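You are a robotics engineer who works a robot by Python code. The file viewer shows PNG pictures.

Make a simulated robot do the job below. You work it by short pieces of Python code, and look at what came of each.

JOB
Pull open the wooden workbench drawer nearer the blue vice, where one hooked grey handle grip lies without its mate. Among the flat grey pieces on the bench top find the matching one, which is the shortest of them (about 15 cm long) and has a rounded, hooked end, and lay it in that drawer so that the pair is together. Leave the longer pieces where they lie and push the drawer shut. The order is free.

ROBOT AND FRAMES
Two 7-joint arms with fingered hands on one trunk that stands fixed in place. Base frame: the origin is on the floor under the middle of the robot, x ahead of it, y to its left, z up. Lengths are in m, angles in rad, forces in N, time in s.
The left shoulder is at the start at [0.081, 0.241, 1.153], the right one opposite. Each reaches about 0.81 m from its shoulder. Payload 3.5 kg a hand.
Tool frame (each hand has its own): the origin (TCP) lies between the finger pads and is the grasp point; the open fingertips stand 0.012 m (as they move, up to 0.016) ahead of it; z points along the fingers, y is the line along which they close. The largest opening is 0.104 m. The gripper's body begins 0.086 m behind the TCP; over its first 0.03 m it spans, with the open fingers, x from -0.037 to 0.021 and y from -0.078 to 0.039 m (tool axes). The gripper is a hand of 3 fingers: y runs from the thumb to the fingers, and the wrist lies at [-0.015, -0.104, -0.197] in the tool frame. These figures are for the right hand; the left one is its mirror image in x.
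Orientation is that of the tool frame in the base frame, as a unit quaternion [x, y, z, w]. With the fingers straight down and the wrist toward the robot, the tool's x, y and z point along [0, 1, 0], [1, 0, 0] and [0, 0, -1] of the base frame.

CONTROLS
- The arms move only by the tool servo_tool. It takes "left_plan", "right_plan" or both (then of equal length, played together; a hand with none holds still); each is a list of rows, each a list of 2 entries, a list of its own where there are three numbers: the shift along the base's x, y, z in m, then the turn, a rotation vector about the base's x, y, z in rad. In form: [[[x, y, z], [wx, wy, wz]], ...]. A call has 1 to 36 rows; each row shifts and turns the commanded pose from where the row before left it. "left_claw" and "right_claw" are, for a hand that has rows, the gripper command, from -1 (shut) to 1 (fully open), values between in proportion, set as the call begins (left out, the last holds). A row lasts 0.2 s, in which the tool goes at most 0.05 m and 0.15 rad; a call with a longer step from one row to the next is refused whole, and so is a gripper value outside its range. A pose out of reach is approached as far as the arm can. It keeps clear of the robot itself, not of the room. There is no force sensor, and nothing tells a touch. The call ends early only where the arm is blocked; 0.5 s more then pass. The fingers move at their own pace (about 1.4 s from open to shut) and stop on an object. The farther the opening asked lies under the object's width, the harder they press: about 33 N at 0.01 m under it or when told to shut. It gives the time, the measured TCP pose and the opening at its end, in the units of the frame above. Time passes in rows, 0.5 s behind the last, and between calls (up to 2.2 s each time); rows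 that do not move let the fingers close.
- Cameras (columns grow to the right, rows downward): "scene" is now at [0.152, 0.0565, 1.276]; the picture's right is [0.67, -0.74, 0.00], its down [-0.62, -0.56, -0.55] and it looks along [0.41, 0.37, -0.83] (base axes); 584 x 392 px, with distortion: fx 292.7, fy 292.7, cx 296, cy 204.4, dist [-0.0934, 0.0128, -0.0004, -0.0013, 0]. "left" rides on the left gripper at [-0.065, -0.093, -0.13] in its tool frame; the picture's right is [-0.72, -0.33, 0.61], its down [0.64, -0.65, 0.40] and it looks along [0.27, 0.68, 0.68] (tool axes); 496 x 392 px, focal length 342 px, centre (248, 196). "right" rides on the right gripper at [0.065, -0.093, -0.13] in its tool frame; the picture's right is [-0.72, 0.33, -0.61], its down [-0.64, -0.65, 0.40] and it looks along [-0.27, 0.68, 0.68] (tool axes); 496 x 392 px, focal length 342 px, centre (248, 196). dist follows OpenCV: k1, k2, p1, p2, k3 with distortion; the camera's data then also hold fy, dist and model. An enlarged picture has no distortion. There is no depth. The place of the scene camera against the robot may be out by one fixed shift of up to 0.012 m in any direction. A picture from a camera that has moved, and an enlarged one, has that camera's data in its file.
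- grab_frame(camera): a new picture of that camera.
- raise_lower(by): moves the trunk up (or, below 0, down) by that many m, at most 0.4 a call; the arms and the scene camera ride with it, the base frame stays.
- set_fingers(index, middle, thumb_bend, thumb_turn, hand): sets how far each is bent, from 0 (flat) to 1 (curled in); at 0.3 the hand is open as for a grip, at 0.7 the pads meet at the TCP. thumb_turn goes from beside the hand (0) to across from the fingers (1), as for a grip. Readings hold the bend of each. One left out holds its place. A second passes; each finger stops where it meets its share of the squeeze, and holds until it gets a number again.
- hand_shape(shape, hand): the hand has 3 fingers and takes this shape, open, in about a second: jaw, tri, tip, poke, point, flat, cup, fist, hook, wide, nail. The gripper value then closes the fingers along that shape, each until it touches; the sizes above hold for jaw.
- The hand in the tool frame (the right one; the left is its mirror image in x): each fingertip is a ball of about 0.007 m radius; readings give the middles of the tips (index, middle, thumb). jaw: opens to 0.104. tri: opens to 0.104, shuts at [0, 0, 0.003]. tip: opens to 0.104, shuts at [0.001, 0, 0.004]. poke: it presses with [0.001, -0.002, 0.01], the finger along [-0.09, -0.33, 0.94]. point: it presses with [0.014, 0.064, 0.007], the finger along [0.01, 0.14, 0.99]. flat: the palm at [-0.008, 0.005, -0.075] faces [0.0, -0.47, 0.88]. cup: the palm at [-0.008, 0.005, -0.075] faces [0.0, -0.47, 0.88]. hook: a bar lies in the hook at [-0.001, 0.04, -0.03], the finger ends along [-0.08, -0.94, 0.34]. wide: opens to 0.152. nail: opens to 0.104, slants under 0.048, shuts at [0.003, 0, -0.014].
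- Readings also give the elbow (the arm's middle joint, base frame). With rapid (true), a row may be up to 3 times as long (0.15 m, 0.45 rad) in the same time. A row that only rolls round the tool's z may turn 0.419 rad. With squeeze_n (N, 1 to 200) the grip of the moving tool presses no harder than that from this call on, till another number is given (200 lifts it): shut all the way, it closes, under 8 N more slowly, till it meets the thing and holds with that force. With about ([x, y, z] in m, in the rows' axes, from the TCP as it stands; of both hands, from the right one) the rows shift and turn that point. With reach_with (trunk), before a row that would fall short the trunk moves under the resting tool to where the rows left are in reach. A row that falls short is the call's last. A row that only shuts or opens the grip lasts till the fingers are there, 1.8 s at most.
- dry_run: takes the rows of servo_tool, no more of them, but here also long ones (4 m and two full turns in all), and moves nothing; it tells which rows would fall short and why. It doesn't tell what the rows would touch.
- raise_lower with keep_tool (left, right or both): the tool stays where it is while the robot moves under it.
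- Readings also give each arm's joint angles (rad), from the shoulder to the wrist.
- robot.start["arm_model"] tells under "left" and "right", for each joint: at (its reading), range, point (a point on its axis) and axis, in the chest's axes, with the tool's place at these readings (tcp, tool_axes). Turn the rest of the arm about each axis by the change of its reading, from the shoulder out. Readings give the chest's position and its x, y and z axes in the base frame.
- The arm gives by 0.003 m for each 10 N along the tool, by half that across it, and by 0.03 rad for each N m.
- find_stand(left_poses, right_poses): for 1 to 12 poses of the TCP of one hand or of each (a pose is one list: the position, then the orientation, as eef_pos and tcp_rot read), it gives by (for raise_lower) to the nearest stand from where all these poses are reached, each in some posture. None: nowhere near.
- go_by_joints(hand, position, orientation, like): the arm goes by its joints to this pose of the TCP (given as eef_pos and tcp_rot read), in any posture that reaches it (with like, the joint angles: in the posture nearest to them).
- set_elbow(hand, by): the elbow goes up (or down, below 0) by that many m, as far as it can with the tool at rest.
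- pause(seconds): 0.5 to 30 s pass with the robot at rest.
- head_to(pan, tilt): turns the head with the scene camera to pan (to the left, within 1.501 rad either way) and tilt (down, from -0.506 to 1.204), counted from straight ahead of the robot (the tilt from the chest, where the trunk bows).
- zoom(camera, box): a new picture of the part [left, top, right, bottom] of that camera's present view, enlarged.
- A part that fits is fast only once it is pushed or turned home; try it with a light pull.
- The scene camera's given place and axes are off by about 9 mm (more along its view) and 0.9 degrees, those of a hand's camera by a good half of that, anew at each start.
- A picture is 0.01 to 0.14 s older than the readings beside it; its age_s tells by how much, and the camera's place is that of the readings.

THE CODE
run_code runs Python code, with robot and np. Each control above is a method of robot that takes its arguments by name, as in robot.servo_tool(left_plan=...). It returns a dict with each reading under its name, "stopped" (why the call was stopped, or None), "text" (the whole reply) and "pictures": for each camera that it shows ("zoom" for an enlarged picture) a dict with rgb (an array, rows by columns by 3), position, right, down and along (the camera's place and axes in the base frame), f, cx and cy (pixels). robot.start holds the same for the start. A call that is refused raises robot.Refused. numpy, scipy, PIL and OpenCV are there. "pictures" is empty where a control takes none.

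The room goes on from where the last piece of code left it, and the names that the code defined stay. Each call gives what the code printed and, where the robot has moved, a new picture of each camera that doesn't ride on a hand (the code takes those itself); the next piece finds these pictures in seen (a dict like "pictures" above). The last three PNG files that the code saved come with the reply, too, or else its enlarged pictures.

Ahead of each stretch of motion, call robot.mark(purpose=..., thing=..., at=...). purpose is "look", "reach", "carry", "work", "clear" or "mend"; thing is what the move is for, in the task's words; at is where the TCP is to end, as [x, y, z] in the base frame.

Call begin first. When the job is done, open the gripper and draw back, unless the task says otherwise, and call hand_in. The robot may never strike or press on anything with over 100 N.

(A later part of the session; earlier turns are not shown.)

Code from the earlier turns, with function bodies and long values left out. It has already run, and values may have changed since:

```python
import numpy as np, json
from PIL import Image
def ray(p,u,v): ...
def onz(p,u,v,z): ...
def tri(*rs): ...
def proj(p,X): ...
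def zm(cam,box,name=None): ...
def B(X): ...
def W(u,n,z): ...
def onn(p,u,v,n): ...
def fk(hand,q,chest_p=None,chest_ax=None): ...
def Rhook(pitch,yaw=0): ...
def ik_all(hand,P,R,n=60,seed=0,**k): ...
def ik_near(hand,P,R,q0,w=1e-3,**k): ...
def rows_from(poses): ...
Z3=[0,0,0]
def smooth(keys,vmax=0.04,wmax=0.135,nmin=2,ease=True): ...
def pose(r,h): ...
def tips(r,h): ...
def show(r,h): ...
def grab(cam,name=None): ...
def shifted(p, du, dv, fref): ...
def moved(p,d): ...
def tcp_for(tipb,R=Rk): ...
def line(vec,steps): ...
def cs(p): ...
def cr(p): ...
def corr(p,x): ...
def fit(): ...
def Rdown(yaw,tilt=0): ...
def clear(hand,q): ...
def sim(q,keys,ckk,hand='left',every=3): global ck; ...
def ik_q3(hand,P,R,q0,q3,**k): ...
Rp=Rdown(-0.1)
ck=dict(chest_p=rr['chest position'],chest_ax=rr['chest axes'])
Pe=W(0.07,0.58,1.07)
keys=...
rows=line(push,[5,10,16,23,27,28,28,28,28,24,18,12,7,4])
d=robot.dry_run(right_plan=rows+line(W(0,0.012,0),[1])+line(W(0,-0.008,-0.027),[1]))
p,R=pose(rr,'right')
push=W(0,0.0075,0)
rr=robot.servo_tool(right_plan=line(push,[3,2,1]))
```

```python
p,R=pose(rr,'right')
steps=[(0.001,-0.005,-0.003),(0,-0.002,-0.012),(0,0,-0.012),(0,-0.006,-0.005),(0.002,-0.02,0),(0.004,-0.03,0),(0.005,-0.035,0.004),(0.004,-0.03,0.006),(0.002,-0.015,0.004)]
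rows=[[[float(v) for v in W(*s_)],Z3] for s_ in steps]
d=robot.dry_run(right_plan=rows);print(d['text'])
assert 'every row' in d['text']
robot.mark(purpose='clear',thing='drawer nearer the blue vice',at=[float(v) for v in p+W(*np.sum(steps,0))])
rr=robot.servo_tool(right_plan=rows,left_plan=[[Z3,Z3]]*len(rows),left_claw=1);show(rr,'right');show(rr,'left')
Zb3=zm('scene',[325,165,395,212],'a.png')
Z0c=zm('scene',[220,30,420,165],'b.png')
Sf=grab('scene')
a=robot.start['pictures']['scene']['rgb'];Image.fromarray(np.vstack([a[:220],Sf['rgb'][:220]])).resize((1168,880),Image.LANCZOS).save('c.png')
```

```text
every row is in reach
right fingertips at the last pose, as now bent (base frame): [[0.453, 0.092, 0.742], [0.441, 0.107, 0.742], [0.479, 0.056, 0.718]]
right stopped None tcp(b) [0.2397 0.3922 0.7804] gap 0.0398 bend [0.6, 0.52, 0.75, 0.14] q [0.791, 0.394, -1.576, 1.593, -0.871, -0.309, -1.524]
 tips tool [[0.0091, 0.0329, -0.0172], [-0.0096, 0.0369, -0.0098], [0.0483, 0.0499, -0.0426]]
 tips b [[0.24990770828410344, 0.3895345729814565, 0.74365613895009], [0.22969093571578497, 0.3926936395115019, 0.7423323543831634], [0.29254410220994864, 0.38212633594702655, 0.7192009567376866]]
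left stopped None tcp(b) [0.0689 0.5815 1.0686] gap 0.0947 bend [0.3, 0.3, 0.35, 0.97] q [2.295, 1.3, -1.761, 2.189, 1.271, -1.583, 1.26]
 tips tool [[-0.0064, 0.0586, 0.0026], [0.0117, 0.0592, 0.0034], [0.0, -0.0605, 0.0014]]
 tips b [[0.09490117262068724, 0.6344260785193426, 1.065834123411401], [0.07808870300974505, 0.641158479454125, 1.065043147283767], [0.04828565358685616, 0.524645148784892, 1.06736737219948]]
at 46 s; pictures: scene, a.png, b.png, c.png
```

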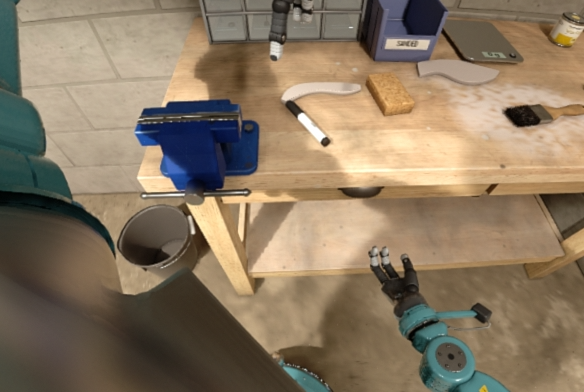

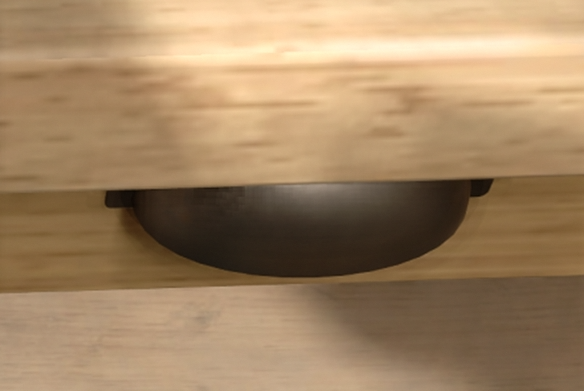

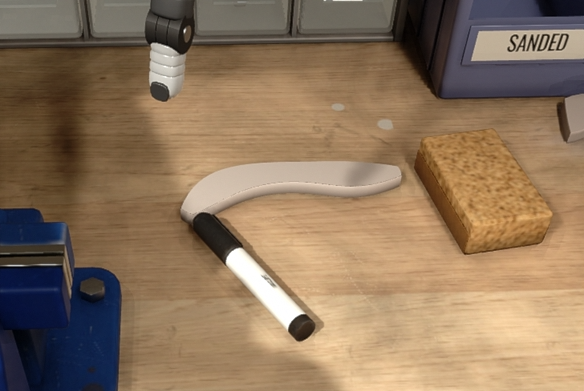

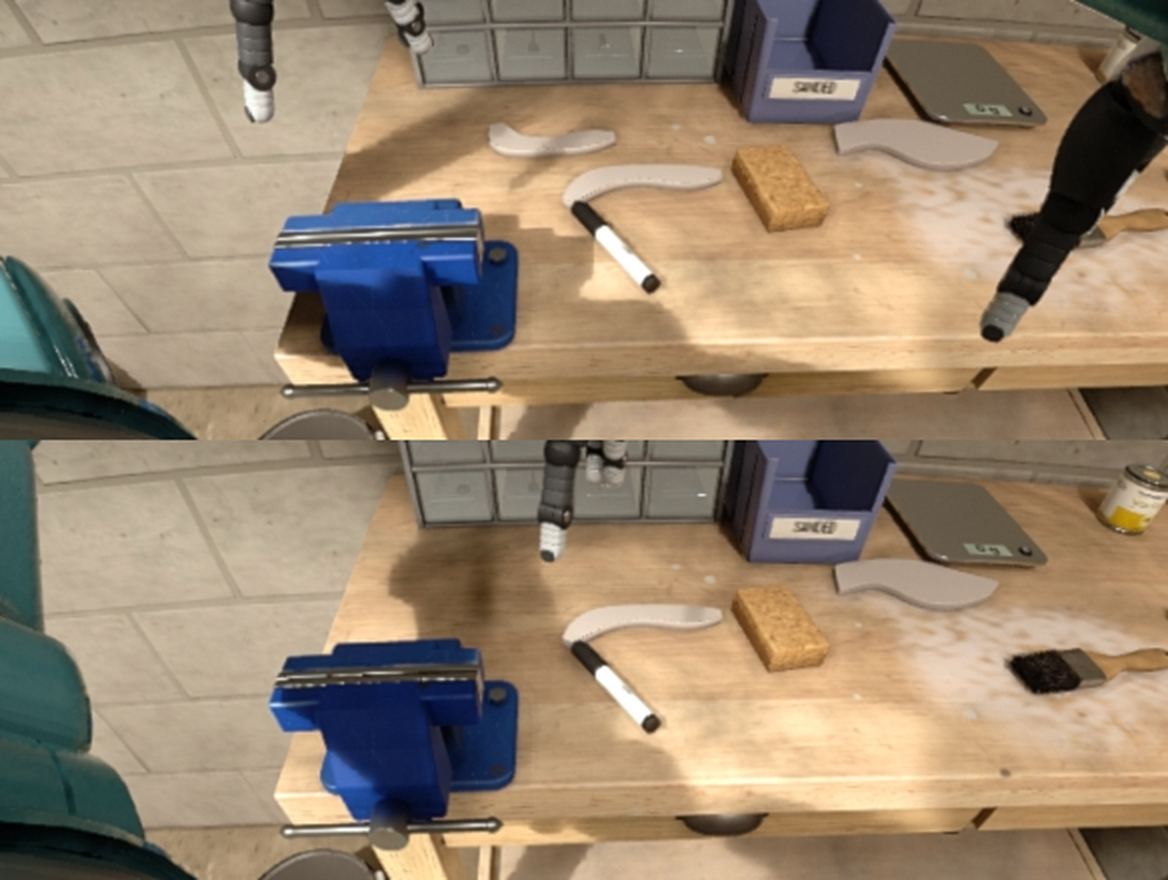

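Request:
hand_in()

```text
Handed in.
```

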